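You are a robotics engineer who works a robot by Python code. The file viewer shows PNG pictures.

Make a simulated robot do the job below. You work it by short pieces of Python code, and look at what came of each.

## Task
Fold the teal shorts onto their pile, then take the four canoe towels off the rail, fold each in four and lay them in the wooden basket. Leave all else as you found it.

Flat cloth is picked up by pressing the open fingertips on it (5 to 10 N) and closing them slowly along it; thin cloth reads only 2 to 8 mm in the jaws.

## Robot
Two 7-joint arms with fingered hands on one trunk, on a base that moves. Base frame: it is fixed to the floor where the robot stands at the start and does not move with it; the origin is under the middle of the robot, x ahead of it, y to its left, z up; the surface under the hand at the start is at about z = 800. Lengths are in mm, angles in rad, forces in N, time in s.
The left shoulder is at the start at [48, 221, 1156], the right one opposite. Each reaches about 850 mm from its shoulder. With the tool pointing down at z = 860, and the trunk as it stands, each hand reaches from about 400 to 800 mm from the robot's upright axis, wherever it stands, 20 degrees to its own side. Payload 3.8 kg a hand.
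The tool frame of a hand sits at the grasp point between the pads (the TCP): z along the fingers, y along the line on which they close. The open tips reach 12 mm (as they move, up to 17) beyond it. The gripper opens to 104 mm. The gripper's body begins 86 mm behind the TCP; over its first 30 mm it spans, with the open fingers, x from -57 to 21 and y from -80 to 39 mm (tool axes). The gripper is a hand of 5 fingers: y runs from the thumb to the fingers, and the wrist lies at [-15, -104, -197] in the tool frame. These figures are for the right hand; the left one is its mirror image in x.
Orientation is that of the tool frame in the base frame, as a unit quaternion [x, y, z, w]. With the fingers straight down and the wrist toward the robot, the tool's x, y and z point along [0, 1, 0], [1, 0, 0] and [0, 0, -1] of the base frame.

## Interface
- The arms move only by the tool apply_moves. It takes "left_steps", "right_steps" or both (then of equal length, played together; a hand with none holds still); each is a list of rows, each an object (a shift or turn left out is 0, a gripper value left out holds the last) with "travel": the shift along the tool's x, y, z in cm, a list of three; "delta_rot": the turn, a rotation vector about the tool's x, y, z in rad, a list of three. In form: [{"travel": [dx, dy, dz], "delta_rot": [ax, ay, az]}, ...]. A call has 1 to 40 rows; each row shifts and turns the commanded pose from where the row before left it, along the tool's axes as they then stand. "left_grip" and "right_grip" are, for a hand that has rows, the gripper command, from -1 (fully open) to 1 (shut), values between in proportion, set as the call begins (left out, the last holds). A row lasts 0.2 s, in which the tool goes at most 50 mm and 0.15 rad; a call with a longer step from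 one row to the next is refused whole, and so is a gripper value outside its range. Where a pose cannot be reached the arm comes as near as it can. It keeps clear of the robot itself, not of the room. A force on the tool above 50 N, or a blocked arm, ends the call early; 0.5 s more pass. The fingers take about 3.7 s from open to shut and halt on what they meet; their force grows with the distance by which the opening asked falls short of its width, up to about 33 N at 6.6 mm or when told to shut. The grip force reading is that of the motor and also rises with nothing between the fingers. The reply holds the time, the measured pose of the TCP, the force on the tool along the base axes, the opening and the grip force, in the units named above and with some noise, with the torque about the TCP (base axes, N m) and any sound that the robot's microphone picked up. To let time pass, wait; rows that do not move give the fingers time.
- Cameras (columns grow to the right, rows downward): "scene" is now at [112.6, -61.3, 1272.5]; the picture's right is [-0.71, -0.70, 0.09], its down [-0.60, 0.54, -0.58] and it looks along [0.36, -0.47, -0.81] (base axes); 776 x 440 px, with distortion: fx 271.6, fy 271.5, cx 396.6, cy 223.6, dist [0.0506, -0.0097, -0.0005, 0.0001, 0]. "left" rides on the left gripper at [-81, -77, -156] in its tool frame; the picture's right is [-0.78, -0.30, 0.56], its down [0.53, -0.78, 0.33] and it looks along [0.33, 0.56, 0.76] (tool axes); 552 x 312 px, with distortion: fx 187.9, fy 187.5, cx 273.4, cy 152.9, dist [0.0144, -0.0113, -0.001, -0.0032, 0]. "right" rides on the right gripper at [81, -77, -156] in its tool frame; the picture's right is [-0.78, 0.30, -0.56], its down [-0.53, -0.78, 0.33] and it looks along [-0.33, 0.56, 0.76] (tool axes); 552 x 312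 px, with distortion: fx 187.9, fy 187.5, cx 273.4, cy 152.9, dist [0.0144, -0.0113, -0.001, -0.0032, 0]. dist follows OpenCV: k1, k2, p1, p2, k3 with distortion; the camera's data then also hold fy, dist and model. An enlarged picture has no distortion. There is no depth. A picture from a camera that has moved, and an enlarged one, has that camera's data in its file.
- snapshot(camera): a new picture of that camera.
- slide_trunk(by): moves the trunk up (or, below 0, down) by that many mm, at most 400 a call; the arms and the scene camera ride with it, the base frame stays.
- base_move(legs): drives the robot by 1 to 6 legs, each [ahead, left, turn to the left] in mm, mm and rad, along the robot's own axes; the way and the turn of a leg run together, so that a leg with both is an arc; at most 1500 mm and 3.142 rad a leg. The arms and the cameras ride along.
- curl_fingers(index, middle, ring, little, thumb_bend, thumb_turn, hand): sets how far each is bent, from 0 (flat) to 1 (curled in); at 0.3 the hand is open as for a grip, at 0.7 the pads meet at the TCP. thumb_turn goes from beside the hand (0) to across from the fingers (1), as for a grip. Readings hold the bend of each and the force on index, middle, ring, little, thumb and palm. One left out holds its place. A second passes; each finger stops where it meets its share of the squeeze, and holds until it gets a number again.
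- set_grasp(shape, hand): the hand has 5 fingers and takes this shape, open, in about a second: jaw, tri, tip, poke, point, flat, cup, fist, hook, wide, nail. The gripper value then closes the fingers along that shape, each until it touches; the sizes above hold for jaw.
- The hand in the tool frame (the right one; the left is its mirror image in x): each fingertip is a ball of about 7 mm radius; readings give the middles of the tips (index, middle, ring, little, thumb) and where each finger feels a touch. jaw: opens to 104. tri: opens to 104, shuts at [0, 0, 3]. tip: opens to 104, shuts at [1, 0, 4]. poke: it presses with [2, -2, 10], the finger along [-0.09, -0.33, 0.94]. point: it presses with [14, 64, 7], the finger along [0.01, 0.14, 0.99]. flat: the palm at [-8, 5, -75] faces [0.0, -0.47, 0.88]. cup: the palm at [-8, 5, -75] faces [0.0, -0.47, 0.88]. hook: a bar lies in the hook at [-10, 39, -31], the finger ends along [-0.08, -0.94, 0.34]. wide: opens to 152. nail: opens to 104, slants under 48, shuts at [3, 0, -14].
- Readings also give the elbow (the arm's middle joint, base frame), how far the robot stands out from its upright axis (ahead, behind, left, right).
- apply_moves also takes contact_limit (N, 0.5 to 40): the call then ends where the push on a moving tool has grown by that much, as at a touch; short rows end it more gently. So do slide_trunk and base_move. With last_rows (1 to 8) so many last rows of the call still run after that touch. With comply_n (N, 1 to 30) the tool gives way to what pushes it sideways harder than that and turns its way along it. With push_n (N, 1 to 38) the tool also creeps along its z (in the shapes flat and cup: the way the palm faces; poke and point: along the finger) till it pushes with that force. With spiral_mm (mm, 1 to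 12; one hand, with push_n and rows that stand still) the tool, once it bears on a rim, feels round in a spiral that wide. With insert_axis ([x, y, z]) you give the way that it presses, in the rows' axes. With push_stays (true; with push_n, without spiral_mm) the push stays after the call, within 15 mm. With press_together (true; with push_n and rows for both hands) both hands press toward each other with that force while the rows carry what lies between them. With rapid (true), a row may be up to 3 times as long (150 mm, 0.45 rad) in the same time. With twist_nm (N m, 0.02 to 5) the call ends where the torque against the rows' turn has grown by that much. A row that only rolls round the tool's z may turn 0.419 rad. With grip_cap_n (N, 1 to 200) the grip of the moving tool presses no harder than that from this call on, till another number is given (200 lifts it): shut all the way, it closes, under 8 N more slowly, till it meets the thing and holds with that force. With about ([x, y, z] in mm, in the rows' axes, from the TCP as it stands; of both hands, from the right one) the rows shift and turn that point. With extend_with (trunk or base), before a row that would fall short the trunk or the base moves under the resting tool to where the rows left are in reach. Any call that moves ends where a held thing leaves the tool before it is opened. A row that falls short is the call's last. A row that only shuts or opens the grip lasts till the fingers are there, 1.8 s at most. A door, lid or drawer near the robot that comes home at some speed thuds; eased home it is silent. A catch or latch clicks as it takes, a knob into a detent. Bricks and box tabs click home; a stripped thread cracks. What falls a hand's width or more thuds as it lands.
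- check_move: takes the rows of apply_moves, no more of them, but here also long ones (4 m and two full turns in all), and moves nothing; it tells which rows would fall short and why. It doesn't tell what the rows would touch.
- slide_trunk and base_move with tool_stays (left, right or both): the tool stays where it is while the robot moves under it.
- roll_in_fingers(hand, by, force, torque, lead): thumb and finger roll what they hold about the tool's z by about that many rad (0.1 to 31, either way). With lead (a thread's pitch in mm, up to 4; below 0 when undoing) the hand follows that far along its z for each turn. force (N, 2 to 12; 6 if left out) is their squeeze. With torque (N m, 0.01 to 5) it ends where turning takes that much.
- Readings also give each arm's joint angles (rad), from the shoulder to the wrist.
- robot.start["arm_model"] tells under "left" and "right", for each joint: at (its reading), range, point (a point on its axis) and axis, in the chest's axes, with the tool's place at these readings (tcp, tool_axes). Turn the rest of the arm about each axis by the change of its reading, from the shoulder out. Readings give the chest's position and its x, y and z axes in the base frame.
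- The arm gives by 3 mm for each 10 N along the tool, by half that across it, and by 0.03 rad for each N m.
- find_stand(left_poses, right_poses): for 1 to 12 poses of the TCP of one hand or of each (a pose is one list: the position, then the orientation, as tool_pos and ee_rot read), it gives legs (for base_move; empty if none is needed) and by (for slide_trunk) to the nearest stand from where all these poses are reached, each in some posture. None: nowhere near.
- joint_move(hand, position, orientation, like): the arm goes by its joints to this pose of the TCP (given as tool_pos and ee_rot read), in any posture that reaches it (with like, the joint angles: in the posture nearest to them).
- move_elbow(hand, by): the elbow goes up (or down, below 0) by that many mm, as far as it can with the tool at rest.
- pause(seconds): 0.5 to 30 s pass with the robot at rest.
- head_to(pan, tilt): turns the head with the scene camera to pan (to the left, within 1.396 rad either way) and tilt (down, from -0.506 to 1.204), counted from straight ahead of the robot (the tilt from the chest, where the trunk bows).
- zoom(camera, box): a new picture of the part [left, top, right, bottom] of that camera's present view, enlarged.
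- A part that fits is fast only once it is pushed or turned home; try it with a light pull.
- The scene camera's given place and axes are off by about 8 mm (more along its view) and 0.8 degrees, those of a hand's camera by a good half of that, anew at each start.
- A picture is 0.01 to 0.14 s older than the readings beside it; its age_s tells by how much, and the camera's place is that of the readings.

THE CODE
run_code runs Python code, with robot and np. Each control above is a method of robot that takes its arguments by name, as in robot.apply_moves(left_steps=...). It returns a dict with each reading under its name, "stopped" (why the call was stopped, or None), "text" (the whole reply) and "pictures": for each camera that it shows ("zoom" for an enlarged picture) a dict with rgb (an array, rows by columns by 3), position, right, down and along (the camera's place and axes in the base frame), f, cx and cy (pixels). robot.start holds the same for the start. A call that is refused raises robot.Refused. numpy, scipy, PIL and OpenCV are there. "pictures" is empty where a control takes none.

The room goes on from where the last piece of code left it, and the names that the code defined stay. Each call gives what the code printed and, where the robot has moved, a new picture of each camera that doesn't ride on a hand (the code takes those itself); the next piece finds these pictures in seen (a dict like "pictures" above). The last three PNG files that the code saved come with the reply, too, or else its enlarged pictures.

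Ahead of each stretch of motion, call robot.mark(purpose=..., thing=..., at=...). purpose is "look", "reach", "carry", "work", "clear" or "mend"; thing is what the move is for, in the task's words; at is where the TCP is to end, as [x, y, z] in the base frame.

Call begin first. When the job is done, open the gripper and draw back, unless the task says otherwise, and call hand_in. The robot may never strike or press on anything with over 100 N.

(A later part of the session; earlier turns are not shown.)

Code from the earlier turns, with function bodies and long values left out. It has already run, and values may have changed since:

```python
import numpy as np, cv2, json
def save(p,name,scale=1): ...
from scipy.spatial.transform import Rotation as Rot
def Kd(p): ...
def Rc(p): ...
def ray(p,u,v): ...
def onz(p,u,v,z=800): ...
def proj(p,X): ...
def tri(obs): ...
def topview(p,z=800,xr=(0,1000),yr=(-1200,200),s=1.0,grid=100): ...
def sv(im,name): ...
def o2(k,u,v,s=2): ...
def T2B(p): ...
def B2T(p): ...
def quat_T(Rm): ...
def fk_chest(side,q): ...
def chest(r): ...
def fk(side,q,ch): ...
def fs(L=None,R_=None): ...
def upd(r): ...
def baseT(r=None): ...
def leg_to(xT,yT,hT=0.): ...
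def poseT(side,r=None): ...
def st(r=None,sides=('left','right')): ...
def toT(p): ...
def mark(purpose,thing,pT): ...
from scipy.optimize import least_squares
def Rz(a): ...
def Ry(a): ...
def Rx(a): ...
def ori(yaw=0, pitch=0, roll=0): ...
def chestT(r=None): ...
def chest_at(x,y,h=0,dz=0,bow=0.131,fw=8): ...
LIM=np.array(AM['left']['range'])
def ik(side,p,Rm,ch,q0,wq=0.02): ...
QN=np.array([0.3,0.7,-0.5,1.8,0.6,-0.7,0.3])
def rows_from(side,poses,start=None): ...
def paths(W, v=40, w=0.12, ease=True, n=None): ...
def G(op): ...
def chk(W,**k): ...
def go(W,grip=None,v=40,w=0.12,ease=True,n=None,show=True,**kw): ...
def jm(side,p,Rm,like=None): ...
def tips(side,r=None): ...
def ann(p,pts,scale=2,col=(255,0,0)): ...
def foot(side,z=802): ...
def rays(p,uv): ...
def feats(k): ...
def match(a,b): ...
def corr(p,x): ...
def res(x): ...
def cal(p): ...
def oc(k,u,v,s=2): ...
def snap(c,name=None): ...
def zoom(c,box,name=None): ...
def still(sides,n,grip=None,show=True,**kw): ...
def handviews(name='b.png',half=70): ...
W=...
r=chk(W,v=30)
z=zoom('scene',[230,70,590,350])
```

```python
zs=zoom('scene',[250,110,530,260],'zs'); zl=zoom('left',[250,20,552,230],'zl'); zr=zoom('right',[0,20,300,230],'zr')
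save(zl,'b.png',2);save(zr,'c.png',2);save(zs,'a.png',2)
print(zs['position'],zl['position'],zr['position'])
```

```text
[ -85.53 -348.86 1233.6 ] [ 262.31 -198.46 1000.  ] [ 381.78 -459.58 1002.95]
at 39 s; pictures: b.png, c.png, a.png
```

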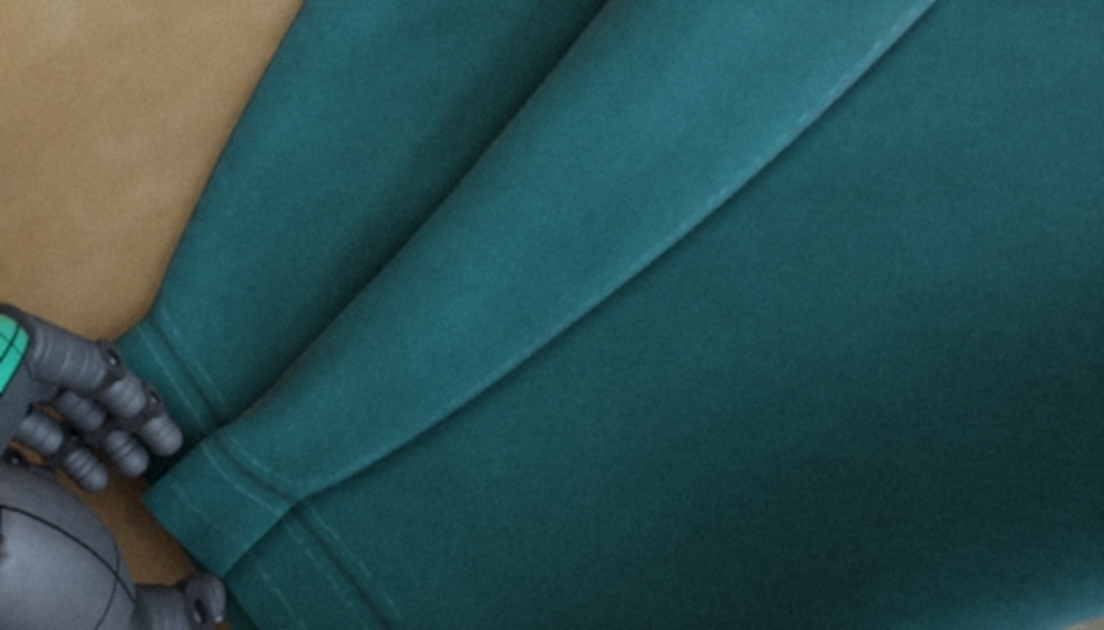

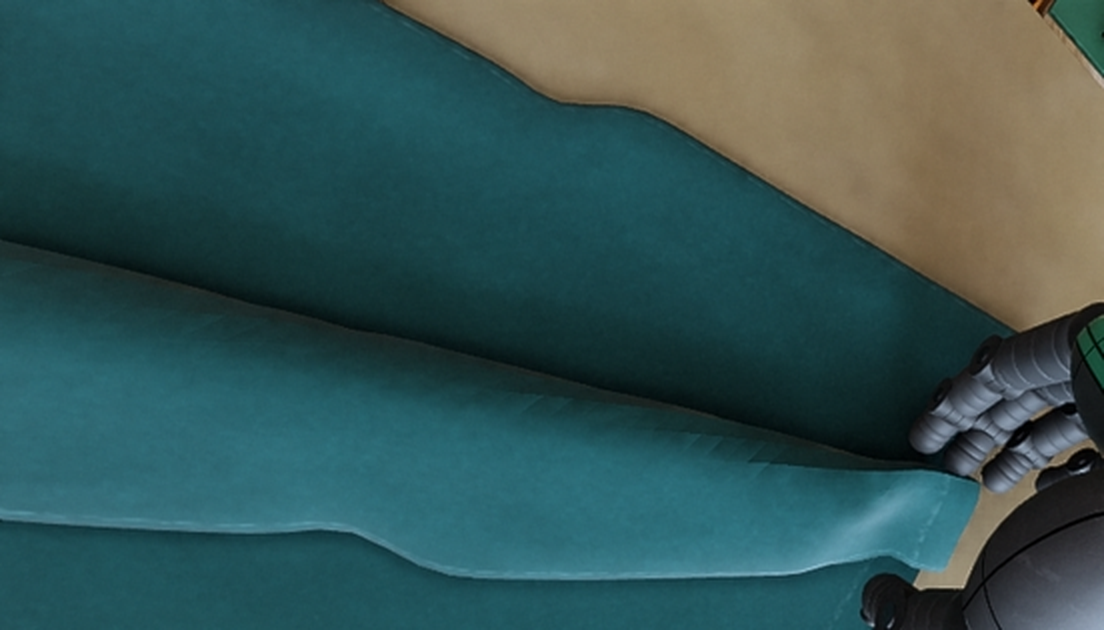

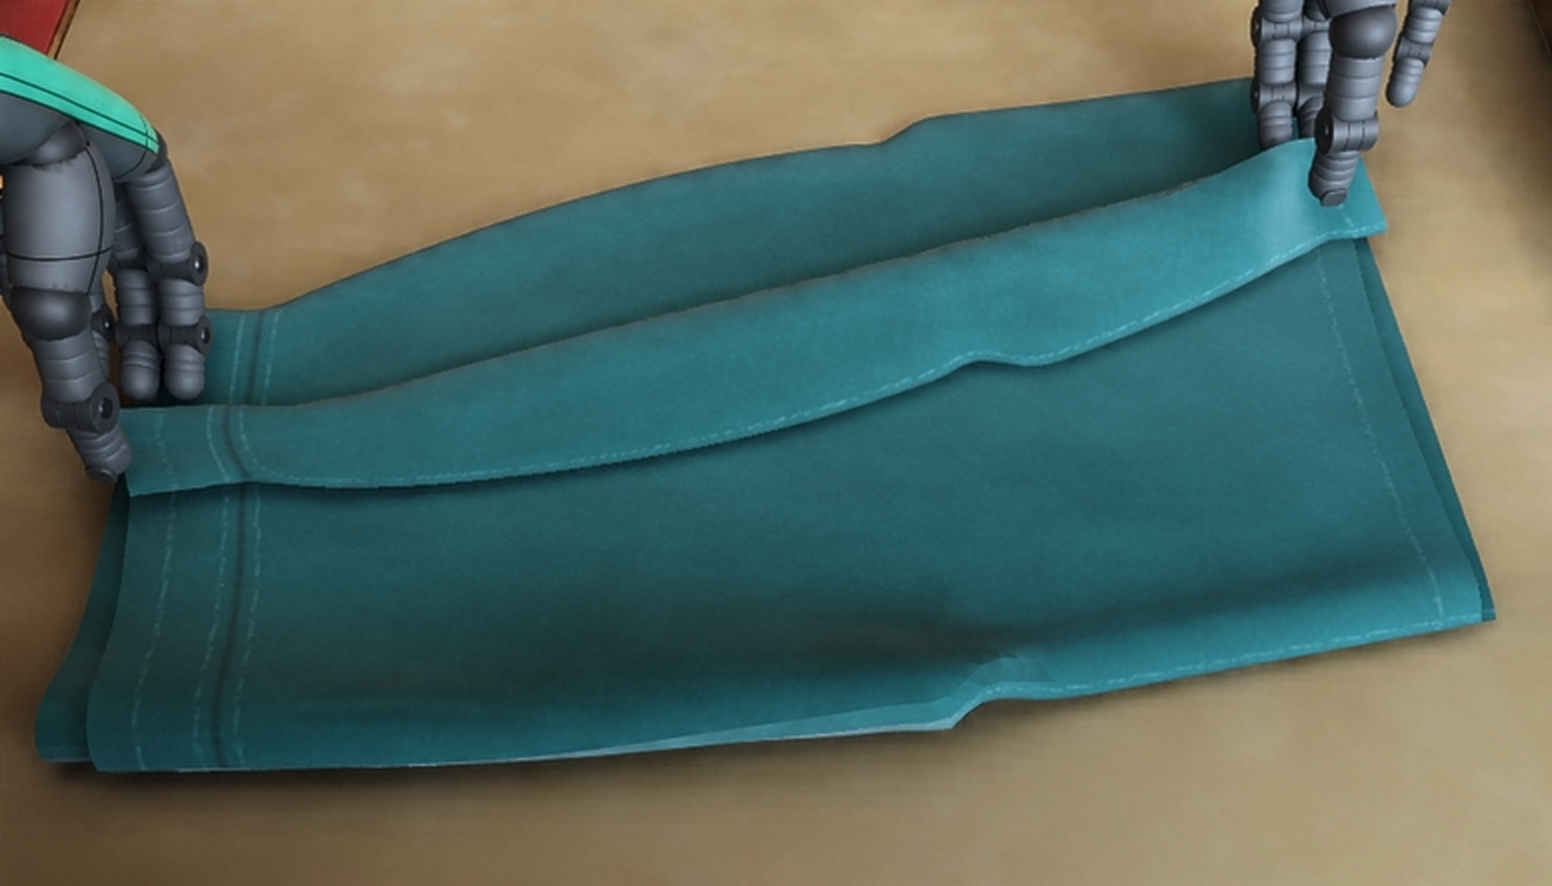

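```python
F={'strip L corner':[oc('zs',131,495),oc('zl',222,577)],
'strip seam':[oc('zs',248,481),oc('zl',303,500)],
'roll seam':[oc('zs',228,405),oc('zl',218,430)],
'under seam':[oc('zs',268,310),oc('zl',151,314)],
'strip notch':[oc('zs',978,358),oc('zr',345,529)],
'strip notch2':[oc('zs',1040,365),oc('zr',440,573)],
'strip R corner':[oc('zs',1386,232),oc('zr',945,572)],
'under notch':[oc('zs',882,143),oc('zr',560,102)],
'under notch2':[oc('zs',925,118),oc('zr',642,109)],
}
for k,v in F.items():
    X,e=tri(v); print(k,X,np.array(e))
def curve3(pa,ca,pb,cb,zs=np.arange(795,850,.5)):
    out=[]
    cb=np.array(cb,float); t=np.linspace(0,len(cb)-1,400); D=np.stack([np.interp(t,np.arange(len(cb)),cb[:,i]) for i in (0,1)],1)
    for u,v in ca:
        X=np.array([onz(pa,u/2,v/2,z) for z in zs]); uv=proj(pb,X)*2
        d=np.linalg.norm(uv[:,None]-D[None],axis=2).min(1); i=d.argmin(); out.append(np.r_[X[i],d[i]])
    return np.array(out)
print('edge L',curve3(zs,[(320,487),(400,486),(500,478),(600,464),(700,446)],zl,[(303,500),(400,446),(500,381),(600,305),(700,224),(800,136),(900,37),(935,0)]))
print('edge R',curve3(zs,[(800,421),(900,386),(1100,345),(1200,302),(1260,268)],zr,[(0,520),(120,527),(250,533),(345,529),(440,573),(600,580),(780,575),(830,562),(890,552)]))
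print('roll L',curve3(zs,[(350,393),(500,355),(650,315)],zl,[(218,430),(270,388),(350,305),(450,195),(540,85),(605,0)]))
print('roll R',curve3(zs,[(800,280),(1000,236),(1150,197)],zr,[(0,239),(200,290),(350,328),(600,388),(800,440),(900,466)]))
sv(topview(zs,z=808,xr=(80,520),yr=(-640,-60),s=2,grid=50),'a.png')
```

```text
strip L corner [ 236.54 -119.48  819.65] [0.46 0.46]
strip seam [ 246.07 -157.15  814.9 ] [1.45 1.45]
roll seam [ 282.37 -142.91  812.95] [1.64 1.64]
under seam [ 339.43 -142.21  802.36] [0.09 0.09]
strip notch [ 304.92 -412.68  809.66] [1.09 1.09]
strip notch2 [ 302.84 -436.25  807.52] [0.59 0.59]
strip R corner [ 372.38 -580.98  806.36] [0.53 0.53]
under notch [ 437.45 -382.43  798.25] [0.86 0.86]
under notch2 [ 451.55 -400.96  799.64] [1.16 1.16]
edge L [[ 246.23 -179.53  810.5     0.81]
 [ 247.5  -206.98  809.      0.27]
 [ 251.41 -241.52  808.      0.57]
 [ 257.26 -276.46  808.      0.98]
 [ 265.43 -311.73  807.5     0.92]]
edge R [[ 282.55 -347.63  800.5    44.4 ]
 [ 290.62 -384.36  810.      1.22]
 [ 313.06 -460.62  806.5     1.26]
 [ 332.7  -500.64  808.5     0.64]
 [ 347.34 -525.22  811.5     0.49]]
roll L [[ 289.37 -183.64  810.5     0.14]
 [ 303.04 -237.79  815.      0.38]
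 [ 321.83 -292.03  815.5     0.81]]
roll R [[ 340.2  -348.14  814.5     0.61]
 [ 363.9  -426.14  813.5     1.34]
 [ 382.72 -486.6   815.5     0.9 ]]
at 39 s; pictures: a.png
```

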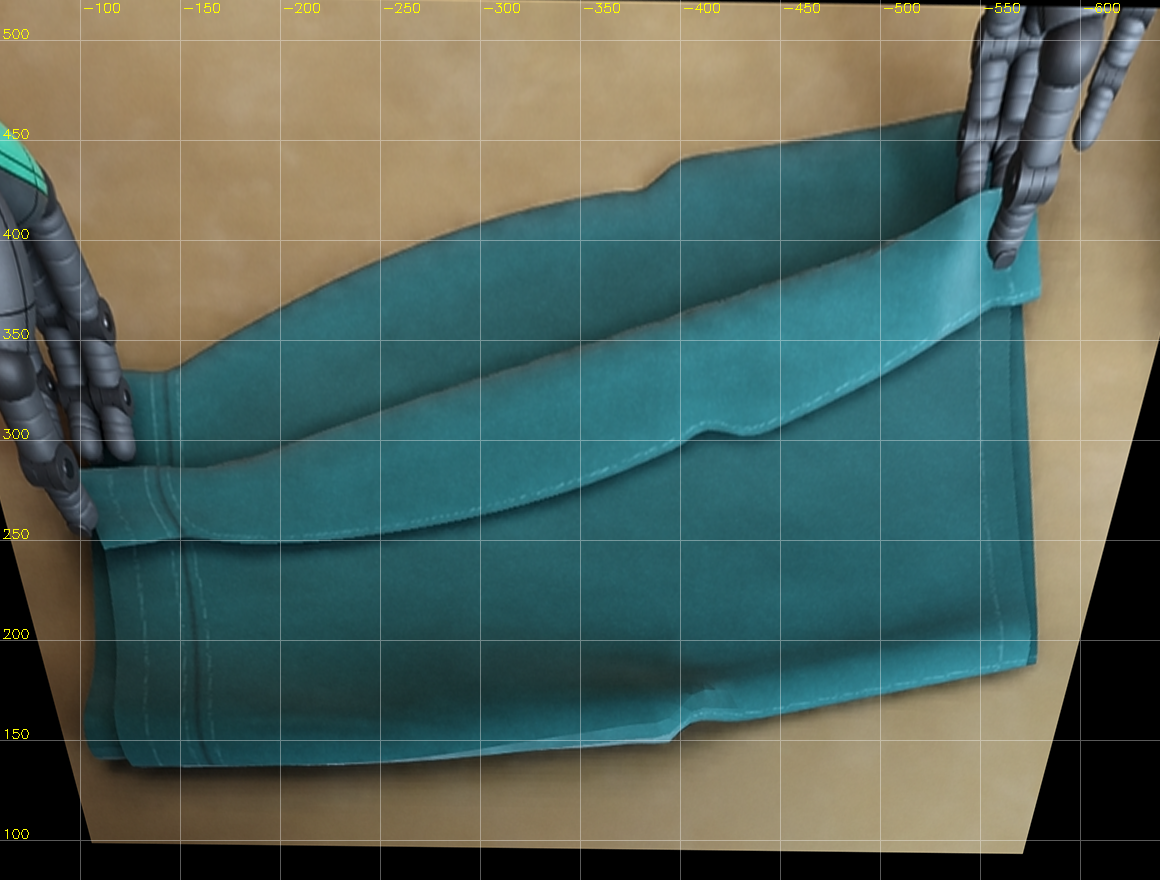

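```python
def at_tip(pt,Rm,tip): return (np.array(pt,float)-Rm@np.array(tip,float),Rm)
TH70=[0,-42.5,3]
mark('mend','teal shorts',[400,-520,834])
W={'left':[at_tip([222,-135,836],ori(0,5),TH70),at_tip([222,-146,814],ori(0,22),TH70),at_tip([262,-158,813.5],ori(0,22),TH70)],
   'right':[at_tip([326,-536,837],ori(0,5),TH70),at_tip([324,-529,814],ori(0,22),TH70),at_tip([364,-522,813.5],ori(0,22),TH70)]}
r=chk(W,v=16)
if r['text'].startswith('every'):
    go(W,v=16,grip=G(70))
    print(tips('left')[4],tips('right')[4])
    handviews('b.png',90)
    z=zoom('scene',[230,70,590,350]); save(z,'a.png',2)
```

```text
11 rows: every row is in reach
left fingertips at the last pose, as now bent (base frame): [[597.0, -249.0, 840.0], [601.0, -232.0, 840.0], [604.0, -215.0, 844.0], [605.0, -200.0, 856.0], [545.0, -230.0, 818.0]]
right fingertips at the last pose, as now bent (base frame): [[616.0, -614.0, 840.0], [612.0, -630.0, 840.0], [608.0, -646.0, 844.0], [602.0, -661.0, 856.0], [561.0, -607.0, 818.0]]
t 41.3 stopped: None | base [-242.861, -337.306, -0.004] chest [-225.12 -340.23 1129.5 ] bow 0.169 travel [-204.0, 253.0] out [700.0, 360.0, 530.0, 470.0]
  left [ 300.23 -157.99  832.4 ] y [0.93, -0.0, 0.38] z [0.38, 0.0, -0.93] F [-0.58 -0.14  0.5 ] open 71.1 gf 0.0 ff [0.1, 0.1, 0.0, 0.1, 0.1, 0.0]
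     q [0.757, 1.014, -0.972, 2.15, 0.087, -1.082, 1.225] elbow [-74.41 116.17 987.1 ]
  right [ 401.83 -520.87  833.1 ] y [0.93, 0.0, 0.38] z [0.38, 0.0, -0.93] F [-0.49 -0.11 -0.1 ] open 69.9 gf 0.1 ff [0.0, 0.0, 0.1, 0.0, 0.1, 0.0]
     q [0.757, 0.672, -0.735, 1.756, 0.157, -0.984, 0.859] elbow [ -33.49 -727.9   935.  ]
   left joints allow a turn about the tool's z of : [4.189, -1.92]
   right joints allow a turn about the tool's z of : [2.967, -3.491]
[ 261.88 -157.78  812.58] [ 362.92 -520.9   814.38]
at 41 s; pictures: scene, b.png, a.png
```

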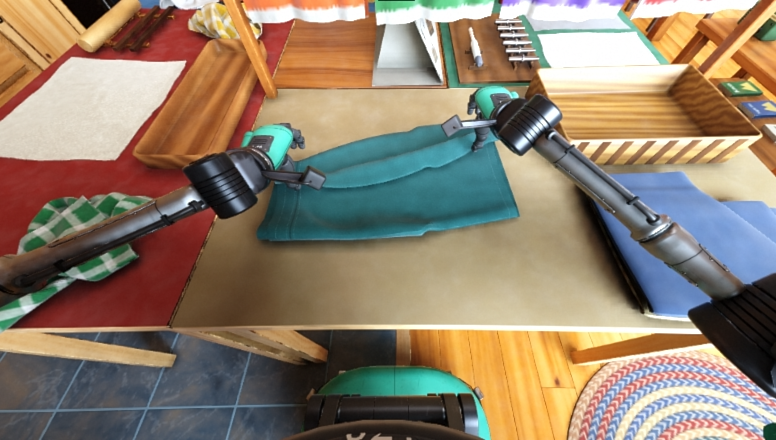

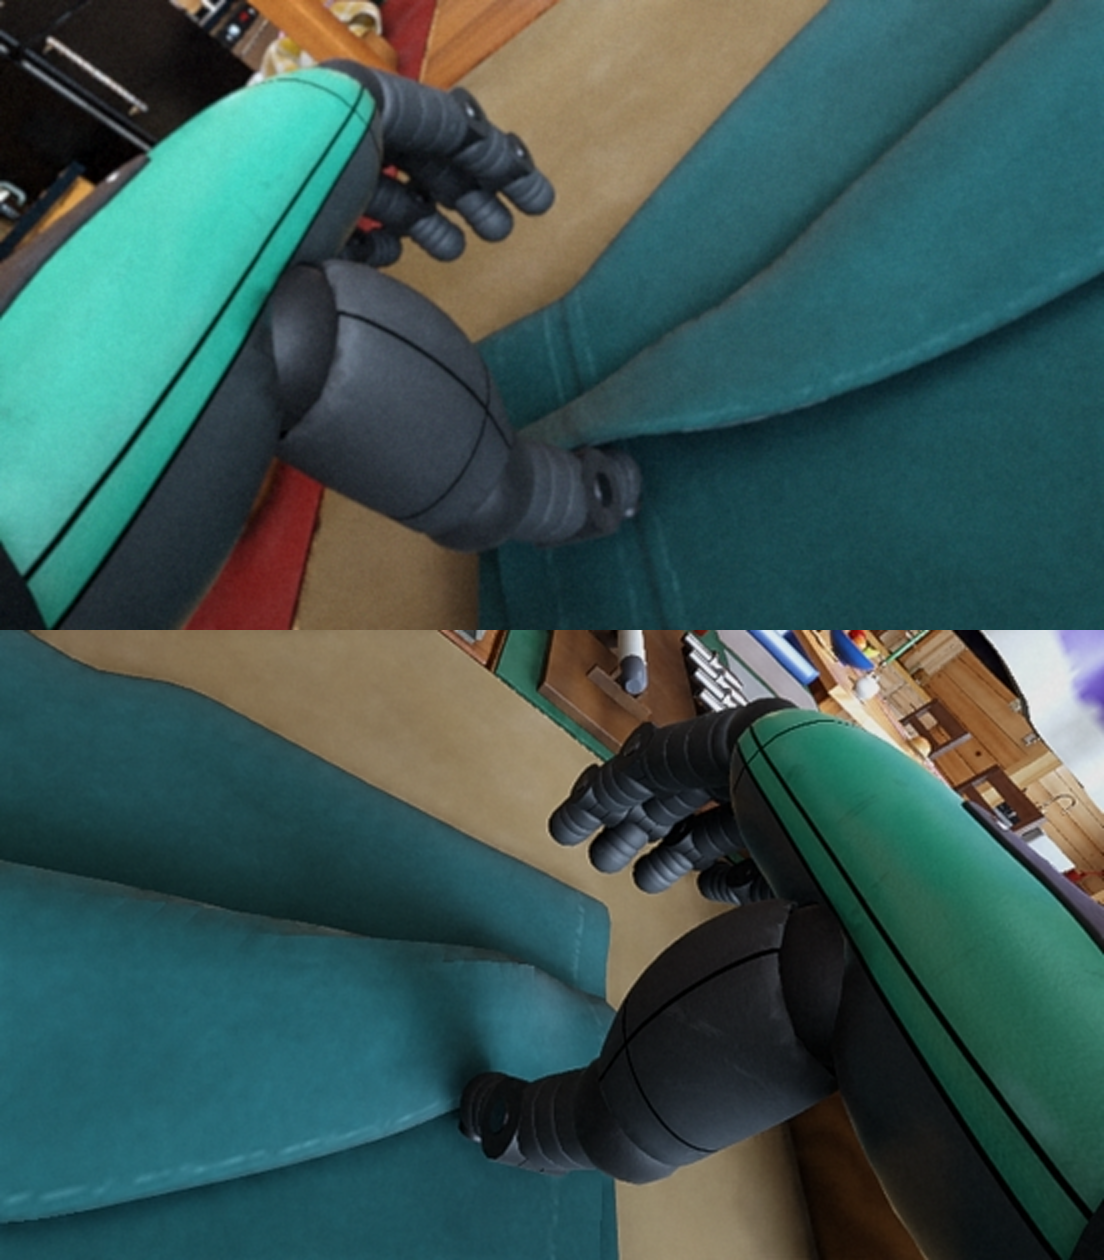

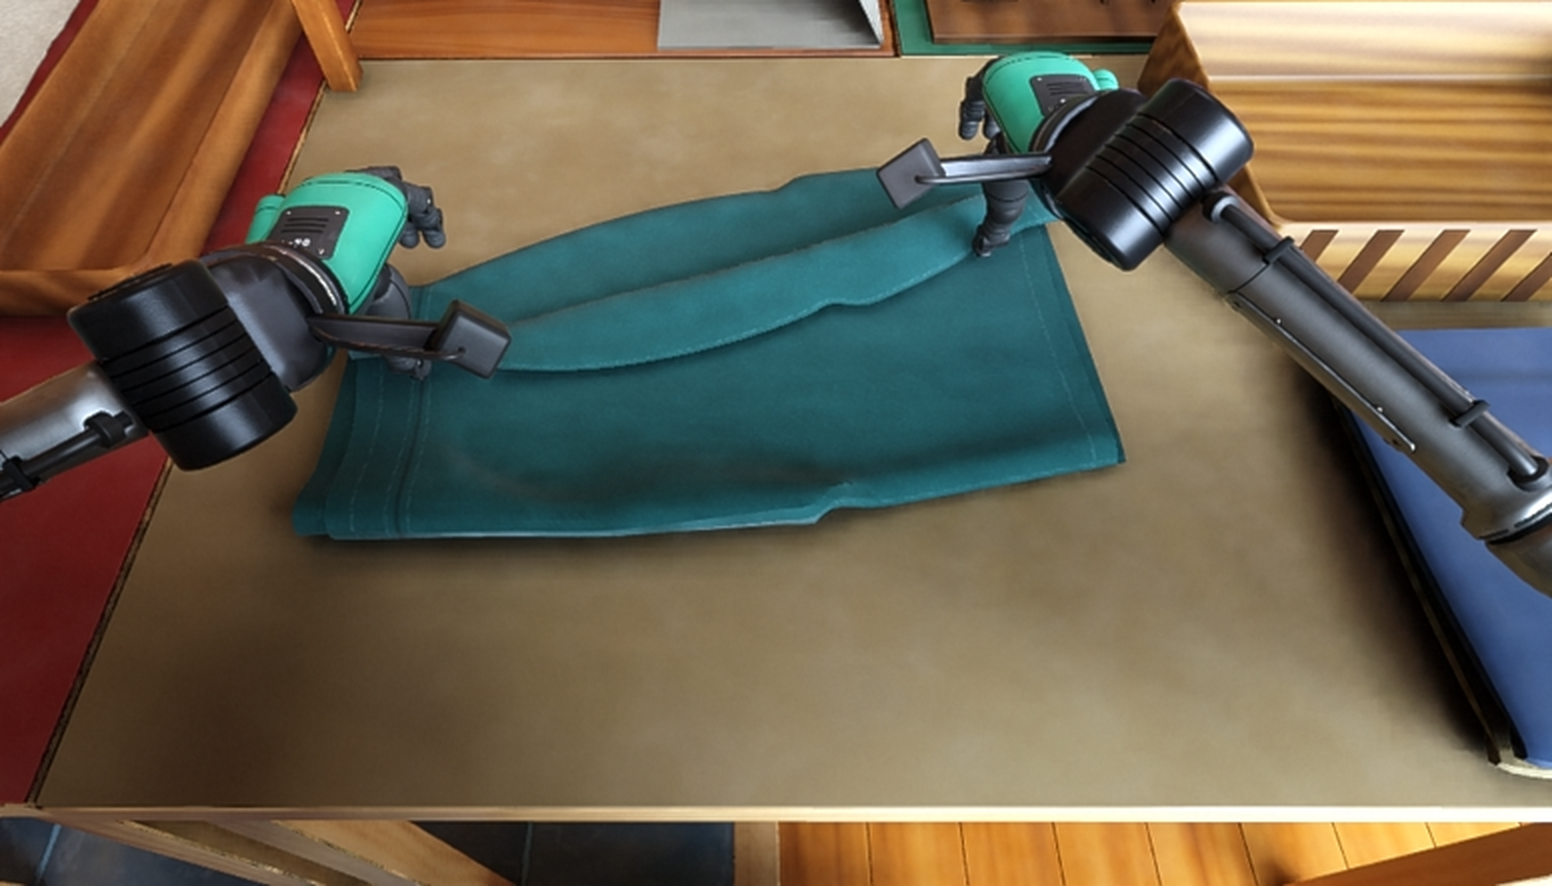

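```python
W={'left':[at_tip([305,-192,817],ori(0,22),TH70),at_tip([352,-232,817],ori(0,22),TH70)],
   'right':[at_tip([395,-513,813],ori(0,22),TH70),at_tip([428,-503,813],ori(0,22),TH70)]}
go(W,v=16)
handviews('b.png',110)
z=zoom('scene',[230,70,590,350]); save(z,'a.png',2)
```

```text
t 43.6 stopped: None | base [-242.861, -337.306, -0.004] chest [-225.34 -340.18 1129.6 ] bow 0.168 travel [-204.0, 253.0] out [770.0, 360.0, 450.0, 420.0]
  left [ 389.47 -231.85  834.9 ] y [0.93, -0.0, 0.37] z [0.37, 0.0, -0.93] F [ 0.02 -0.1   0.  ] open 71.1 gf 0.1 ff [0.0, 0.0, 0.1, 0.0, 0.0, 0.1]
     q [0.96, 0.623, -1.031, 1.763, 0.103, -1.112, 1.089] elbow [  4.04  30.94 957.  ]
  right [ 466.85 -502.94  831.6 ] y [0.93, 0.0, 0.38] z [0.38, 0.0, -0.93] F [-0.22 -0.36  0.2 ] open 69.9 gf 0.0 ff [0.0, 0.1, 0.1, 0.0, 0.1, 0.0]
     q [0.929, 0.501, -0.789, 1.44, 0.176, -0.897, 0.785] elbow [  12.54 -683.31  945.  ]
   left joints allow a turn about the tool's z of : [3.665, -2.793]
   right joints allow a turn about the tool's z of : [1.745, -1.745]
at 44 s; pictures: scene, b.png, a.png
```

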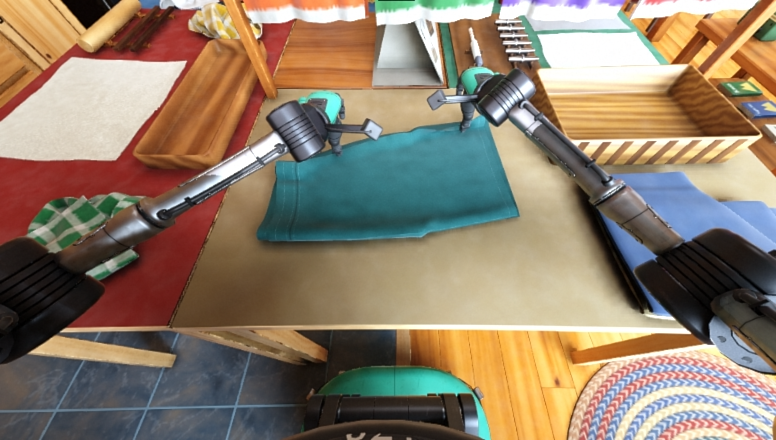

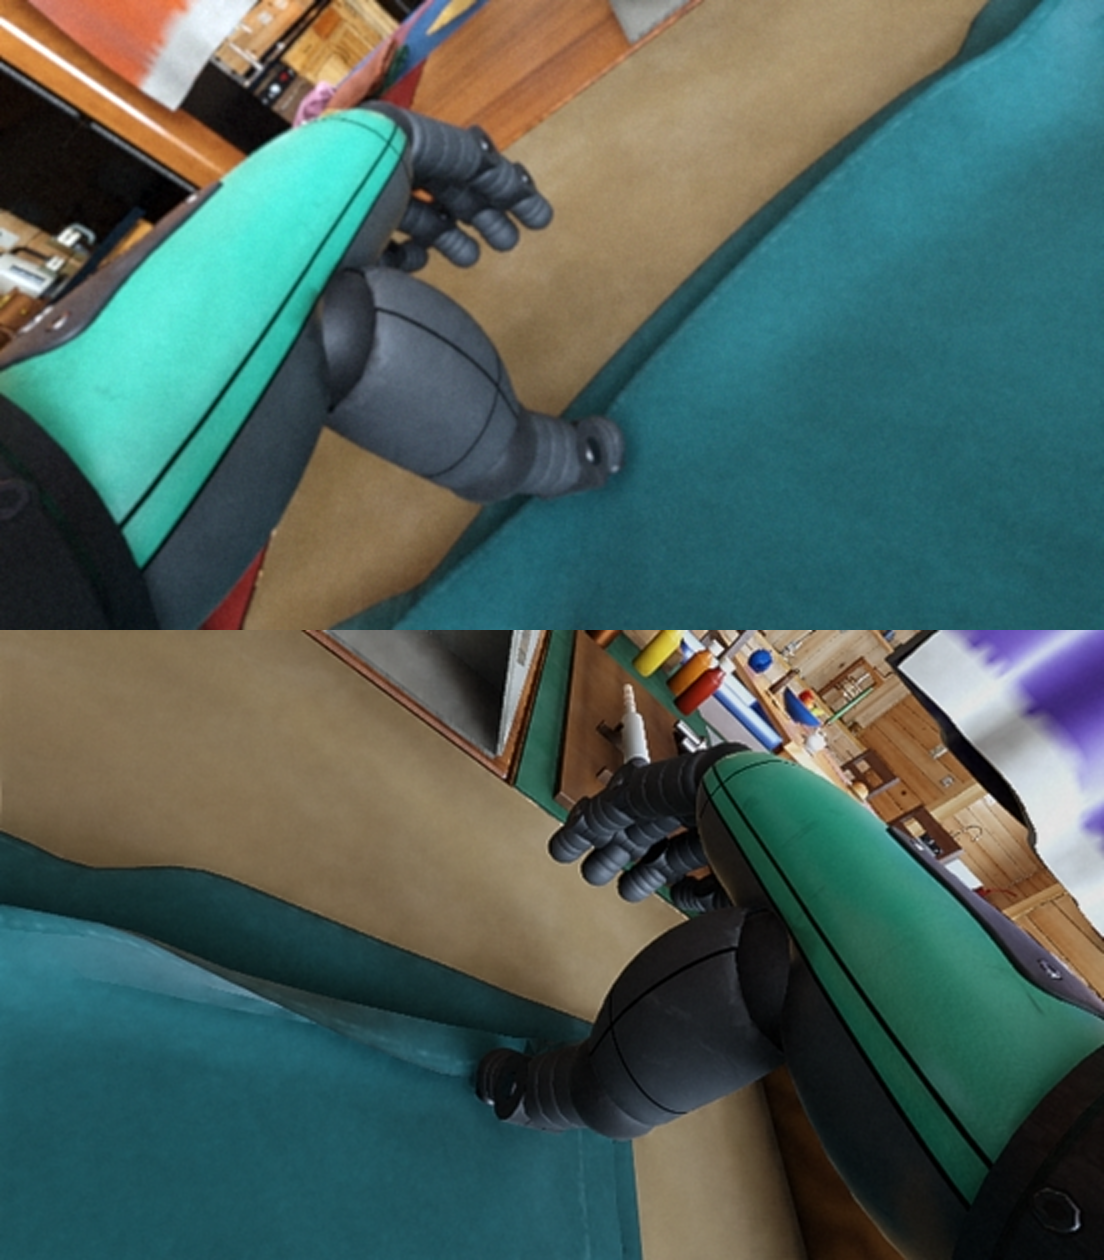

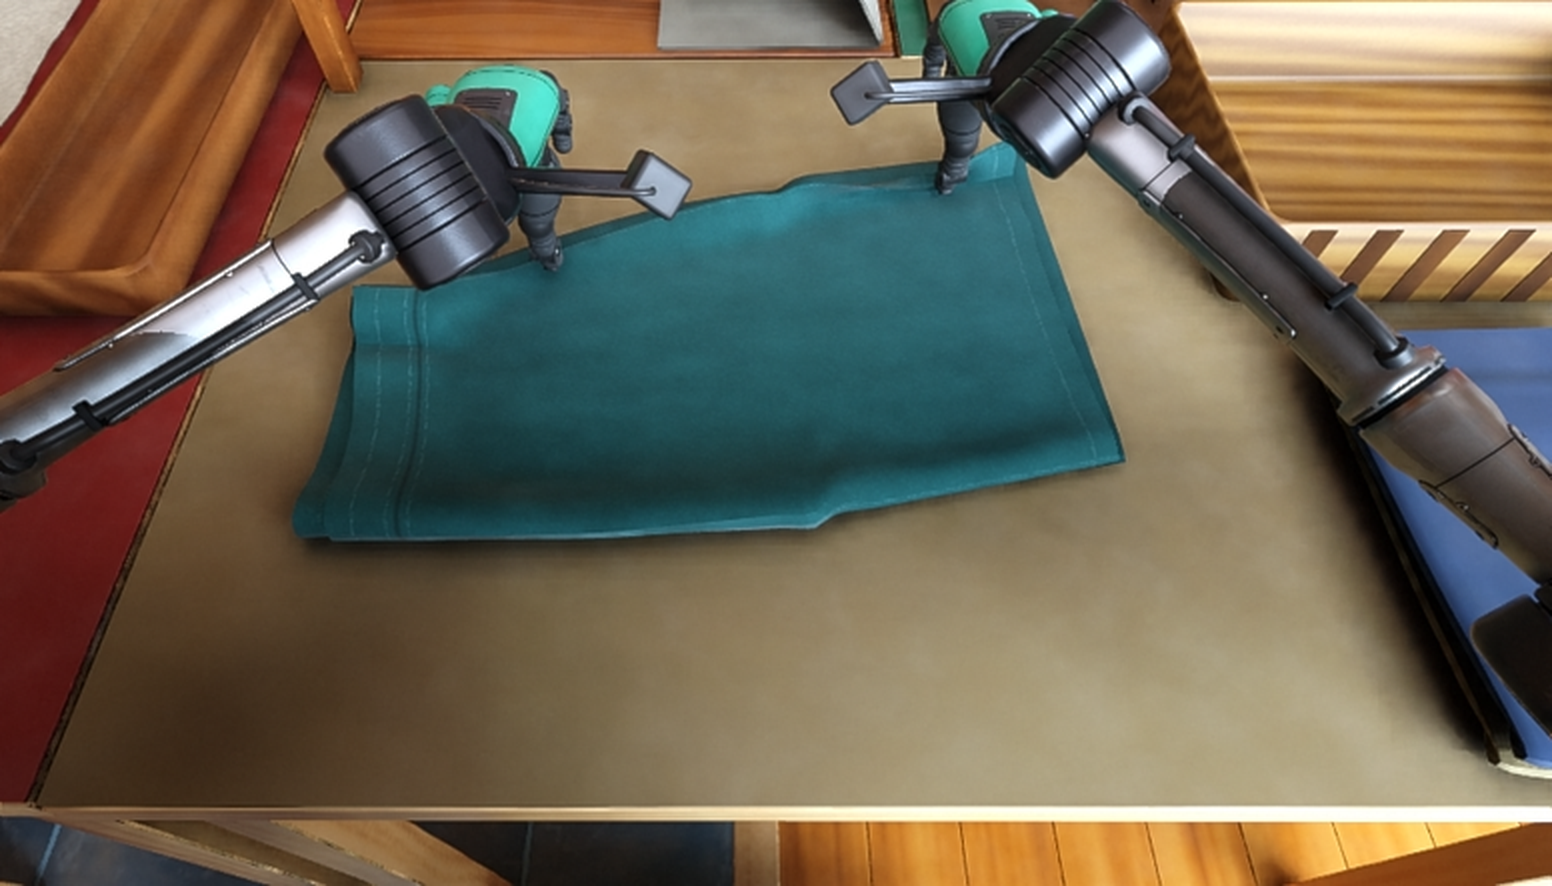

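```python
W={'left':[at_tip([366,-238,822],ori(0,22),TH70),([380,-238,875],ori(0,15))],
   'right':[at_tip([464,-516,815],ori(0,22),TH70),([480,-514,880],ori(0,18))]}
go(W,v=16)
z=zoom('scene',[230,70,590,350],'z9'); save(z,'a.png',2)
sv(topview(z,z=806,xr=(80,520),yr=(-640,-60),s=2,grid=50),'b.png')
handviews('c.png',110)
rng=np.random.default_rng(0)
def fam(side,p,Rm,ch,n=14):
    out=[]
    for i in range(n):
        q0=QN+rng.normal(size=7)*np.array([.6,.5,.8,.3,1,.6,.8]); q,e,pts=ik(side,np.array(p,float),Rm,ch,q0,wq=0.004)
        if e<1.5: out.append((np.minimum(q-LIM[:,0],LIM[:,1]-q).min(),q,pts[3]))
    out.sort(key=lambda a:-a[0]); return out
for s,p,Rm in (('left',[172,-340,814],ori(95)),('right',[392,-340,814],ori(80))):
    for m,q,e in fam(s,p,Rm,chestT())[:5]: print(s,round(m,2),q,e.round(0))
```

```text
t 45.6 stopped: None | base [-242.958, -337.329, -0.004] chest [-225.03 -340.21 1129.6 ] bow 0.169 travel [-204.0, 253.0] out [780.0, 360.0, 450.0, 420.0]
  left [ 380.43 -237.98  875.7 ] y [0.96, 0.0, 0.26] z [0.26, -0.01, -0.96] F [ 0.1   0.02 -0.1 ] open 71.1 gf 0.0 ff [0.0, 0.0, 0.1, 0.0, 0.1, 0.0]
     q [1.058, 0.609, -0.993, 1.794, 0.312, -1.264, 0.991] elbow [ 21.26  27.59 976.  ]
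  right [ 479.85 -514.58  879.4 ] y [0.95, -0.0, 0.31] z [0.31, -0.0, -0.95] F [-0.17 -0.14  0.2 ] open 69.5 gf 0.1 ff [0.0, 0.0, 0.0, 0.0, 0.0, 0.0]
     q [1.054, 0.492, -0.761, 1.395, 0.346, -1.018, 0.654] elbow [  34.53 -681.13  971.  ]
   left joints allow a turn about the tool's z of : [2.793, -1.92]
   right joints allow a turn about the tool's z of : [1.571, -1.396]
right 0.57 [ 1.36  0.17 -1.1   0.77  1.55 -1.18 -0.99] [  91. -585. 1028.]
right 0.53 [ 1.29  0.13 -0.9   0.77  1.37 -1.25 -1.  ] [  86. -575. 1013.]
right 0.52 [ 1.28  0.12 -0.88  0.77  1.34 -1.26 -1.  ] [  85. -574. 1012.]
right 0.51 [ 1.27  0.1  -0.82  0.77  1.29 -1.28 -1.01] [  84. -570. 1008.]
right 0.5 [ 1.26  0.1  -0.79  0.77  1.27 -1.29 -1.01] [  83. -568. 1006.]
at 46 s; pictures: scene, a.png, b.png, c.png
```

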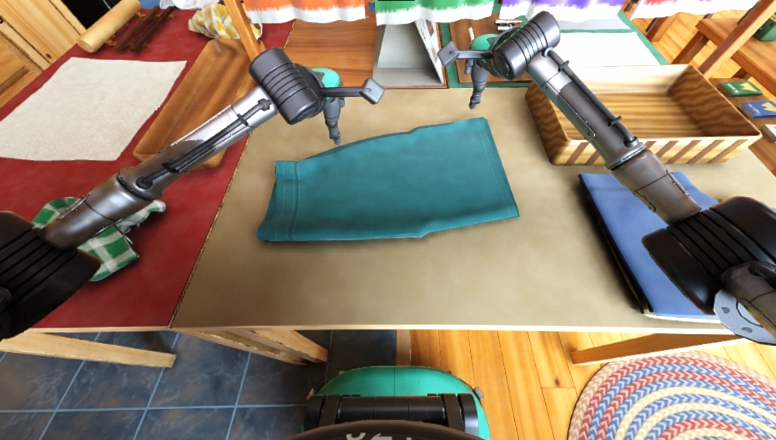

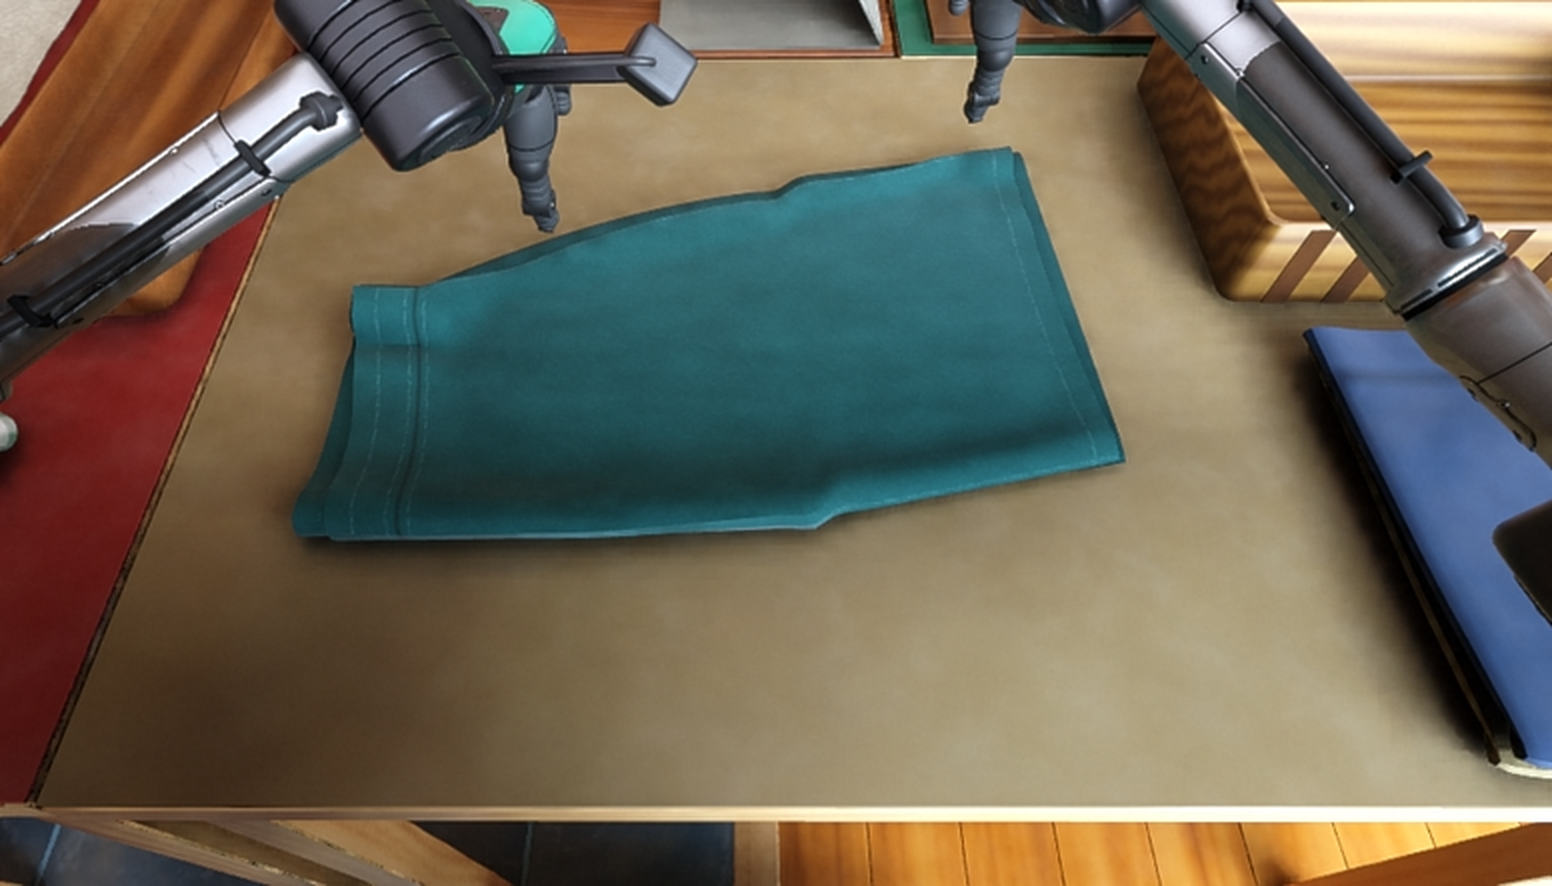

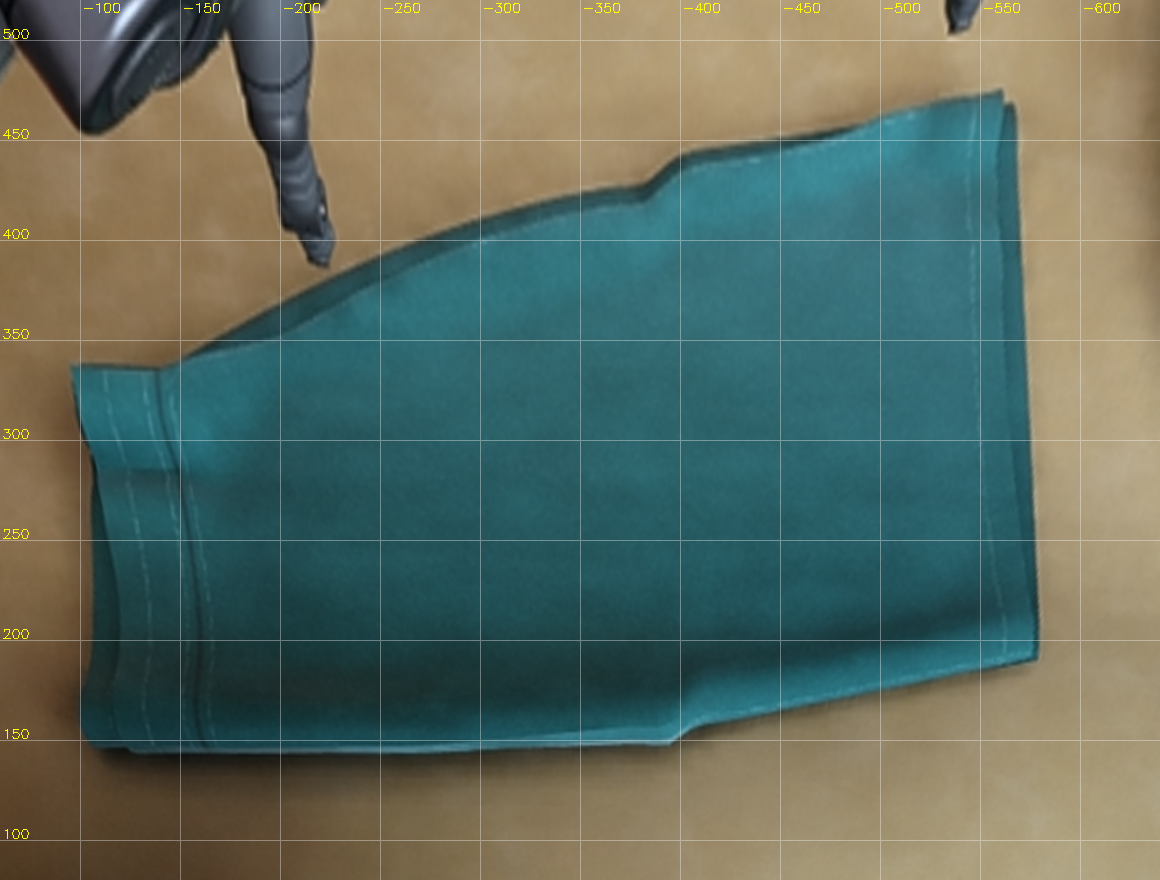

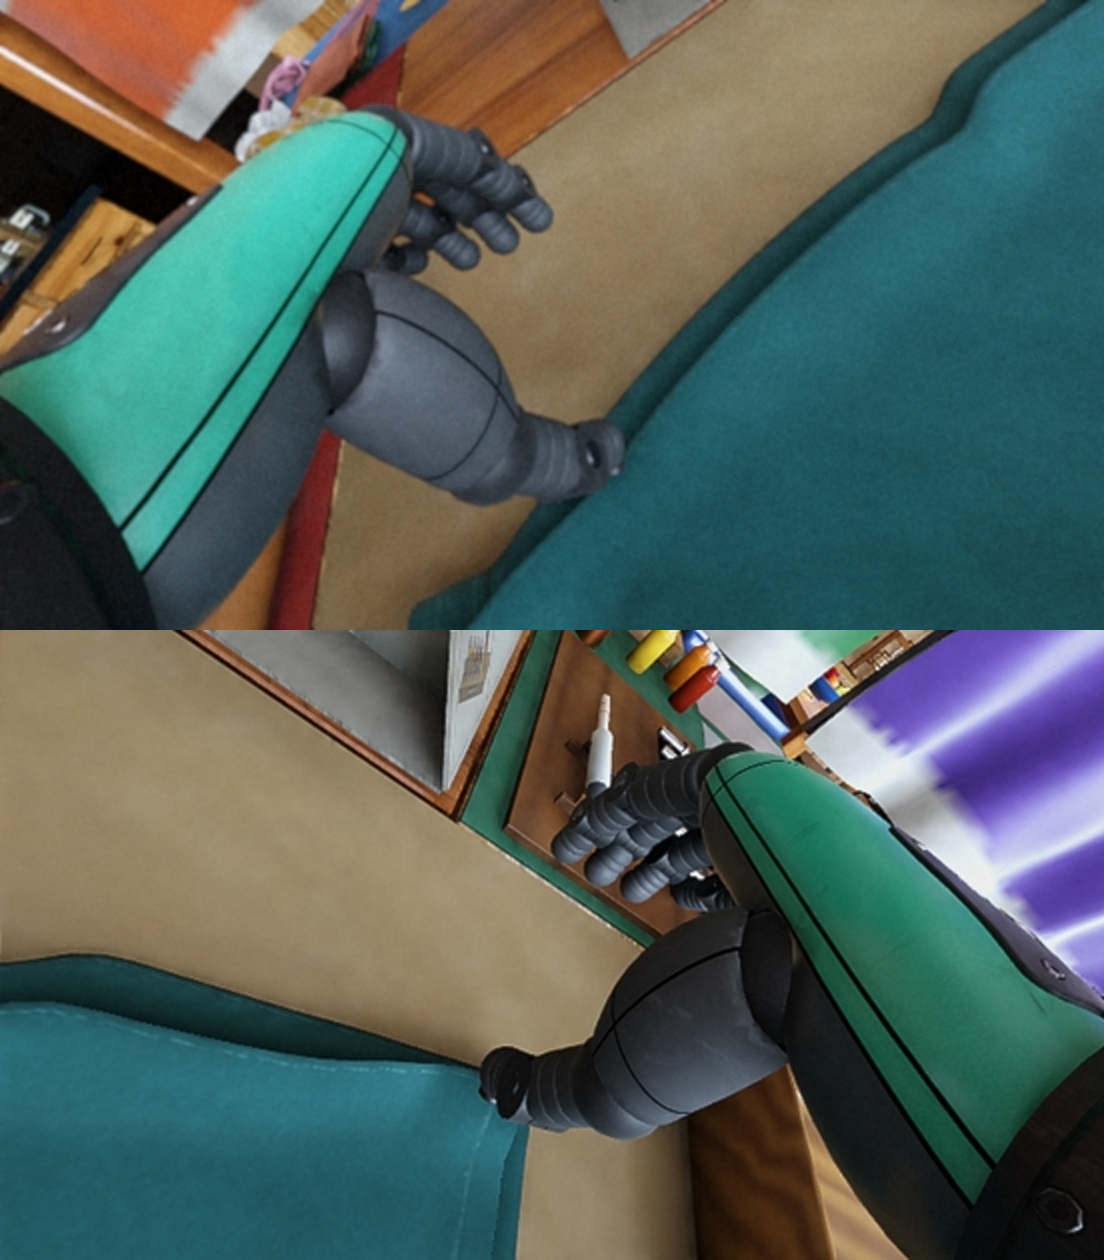

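```python
def chest_m(x,y,hdeg,zc):
    fw=np.interp(zc,[930,1130,1161,1283,1384],[75,17.5,8,-22,-45]); bow=np.interp(zc,[930,1130,1161,1283,1384],[0.36,0.168,0.131,0.03,-0.05])
    return np.array([x,y,0])+Rz(hdeg)@np.array([fw,0,zc]),Rz(hdeg)@Ry(np.degrees(bow))
def best(side,p,Rm,ch,q0=None):
    q0=QN if q0 is None else q0
    mid=LIM.mean(1);half=(LIM[:,1]-LIM[:,0])/2
    def f(q):
        pp,RR,_,_=fk(side,q,ch)
        return np.r_[(pp-p)/5,Rot.from_matrix(RR@Rm.T).as_rotvec()*60,0.02*(q-q0),0.3*((q-mid)/half)**5]
    s=least_squares(f,np.clip(q0,LIM[:,0]+.06,LIM[:,1]-.06),bounds=(LIM[:,0]+.03,LIM[:,1]-.03),max_nfev=50)
    pp,RR,pts,_=fk(side,s.x,ch); e=np.linalg.norm(pp-p)+200*np.linalg.norm(Rot.from_matrix(RR@Rm.T).as_rotvec())
    return s.x,e,np.minimum(s.x-LIM[:,0],LIM[:,1]-s.x).min(),pts
for (bx,by,bh) in [(-260,-520,20),(-270,-560,30),(-280,-620,35),(-290,-650,45)]:
  for zc in (1130,1230):
    ch=chest_m(bx,by,bh,zc); o=[]
    for s,p,Rm in (('left',[180,-340,814],ori(88)),('right',[392,-338,814],ori(98)),('left',[180,-340,1075],ori(88)),('right',[392,-338,1075],ori(98))):
        q,e,m,pts=best(s,np.array(p,float),Rm,ch); o.append('%s e%.0f m%.2f q4 %.2f q6 %.2f el%s'%(s[0],e,m,q[3],q[5],pts[3].round(0)))
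    print(bx,by,bh,zc,*o,sep=' | ')
```

```text
-260 | -520 | 20 | 1130 | l e26 m0.03 q4 1.62 q6 -1.98 el[-149. -372.  874.] | r e2 m0.17 q4 0.20 q6 -1.22 el[ 129. -584. 1070.] | l e0 m0.24 q4 1.51 q6 -1.77 el[ -83. -231. 1330.] | r e9 m0.16 q4 0.19 q6 -1.59 el[ 125. -584. 1192.]
-260 | -520 | 20 | 1230 | l e0 m0.09 q4 1.27 q6 -1.92 el[-145. -325.  984.] | r e53 m0.16 q4 0.19 q6 -1.03 el[  93. -596. 1131.] | l e116 m0.03 q4 1.75 q6 -1.98 el[-130. -364. 1001.] | r e19 m0.16 q4 0.19 q6 -1.39 el[ 108. -590. 1248.]
-270 | -560 | 30 | 1130 | l e13 m0.03 q4 1.41 q6 -1.98 el[-148. -376.  897.] | r e0 m0.51 q4 0.54 q6 -1.22 el[ 155. -631. 1039.] | l e0 m0.26 q4 1.33 q6 -1.75 el[-116. -270. 1310.] | r e0 m0.32 q4 0.35 q6 -1.53 el[ 153. -608. 1184.]
-270 | -560 | 30 | 1230 | l e0 m0.18 q4 1.05 q6 -1.83 el[-145. -325. 1023.] | r e42 m0.16 q4 0.19 q6 -1.01 el[ 110. -604. 1130.] | l e100 m0.03 q4 1.48 q6 -1.98 el[-129. -362. 1039.] | r e7 m0.16 q4 0.19 q6 -1.40 el[ 125. -598. 1248.]
-280 | -620 | 35 | 1130 | l e0 m0.03 q4 1.27 q6 -1.98 el[-149. -377.  922.] | r e9 m0.16 q4 0.19 q6 -1.17 el[ 138. -616. 1071.] | l e0 m0.28 q4 1.21 q6 -1.73 el[-140. -312. 1292.] | r e16 m0.16 q4 0.19 q6 -1.52 el[ 136. -618. 1192.]
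-280 | -620 | 35 | 1230 | l e0 m0.22 q4 0.89 q6 -1.70 el[-154. -360. 1052.] | r e61 m0.16 q4 0.19 q6 -0.95 el[ 106. -635. 1131.] | l e63 m0.03 q4 1.14 q6 -1.98 el[-120. -385. 1099.] | r e26 m0.16 q4 0.19 q6 -1.31 el[ 120. -628. 1247.]
-290 | -650 | 45 | 1130 | l e0 m0.13 q4 0.95 q6 -1.80 el[-155. -351. 1013.] | r e0 m0.34 q4 0.37 q6 -1.21 el[ 156. -631. 1051.] | l e0 m0.11 q4 0.87 q6 -1.76 el[-157. -362. 1248.] | r e5 m0.16 q4 0.20 q6 -1.55 el[ 147. -614. 1192.]
-290 | -650 | 45 | 1230 | l e14 m0.03 q4 0.58 q6 -1.44 el[-165. -401. 1110.] | r e48 m0.16 q4 0.19 q6 -0.96 el[ 120. -633. 1130.] | l e0 m0.11 q4 0.86 q6 -1.70 el[-158. -363. 1281.] | r e14 m0.16 q4 0.19 q6 -1.36 el[ 134. -626. 1248.]
at 46 s; pictures: none, as the robot has not moved
```

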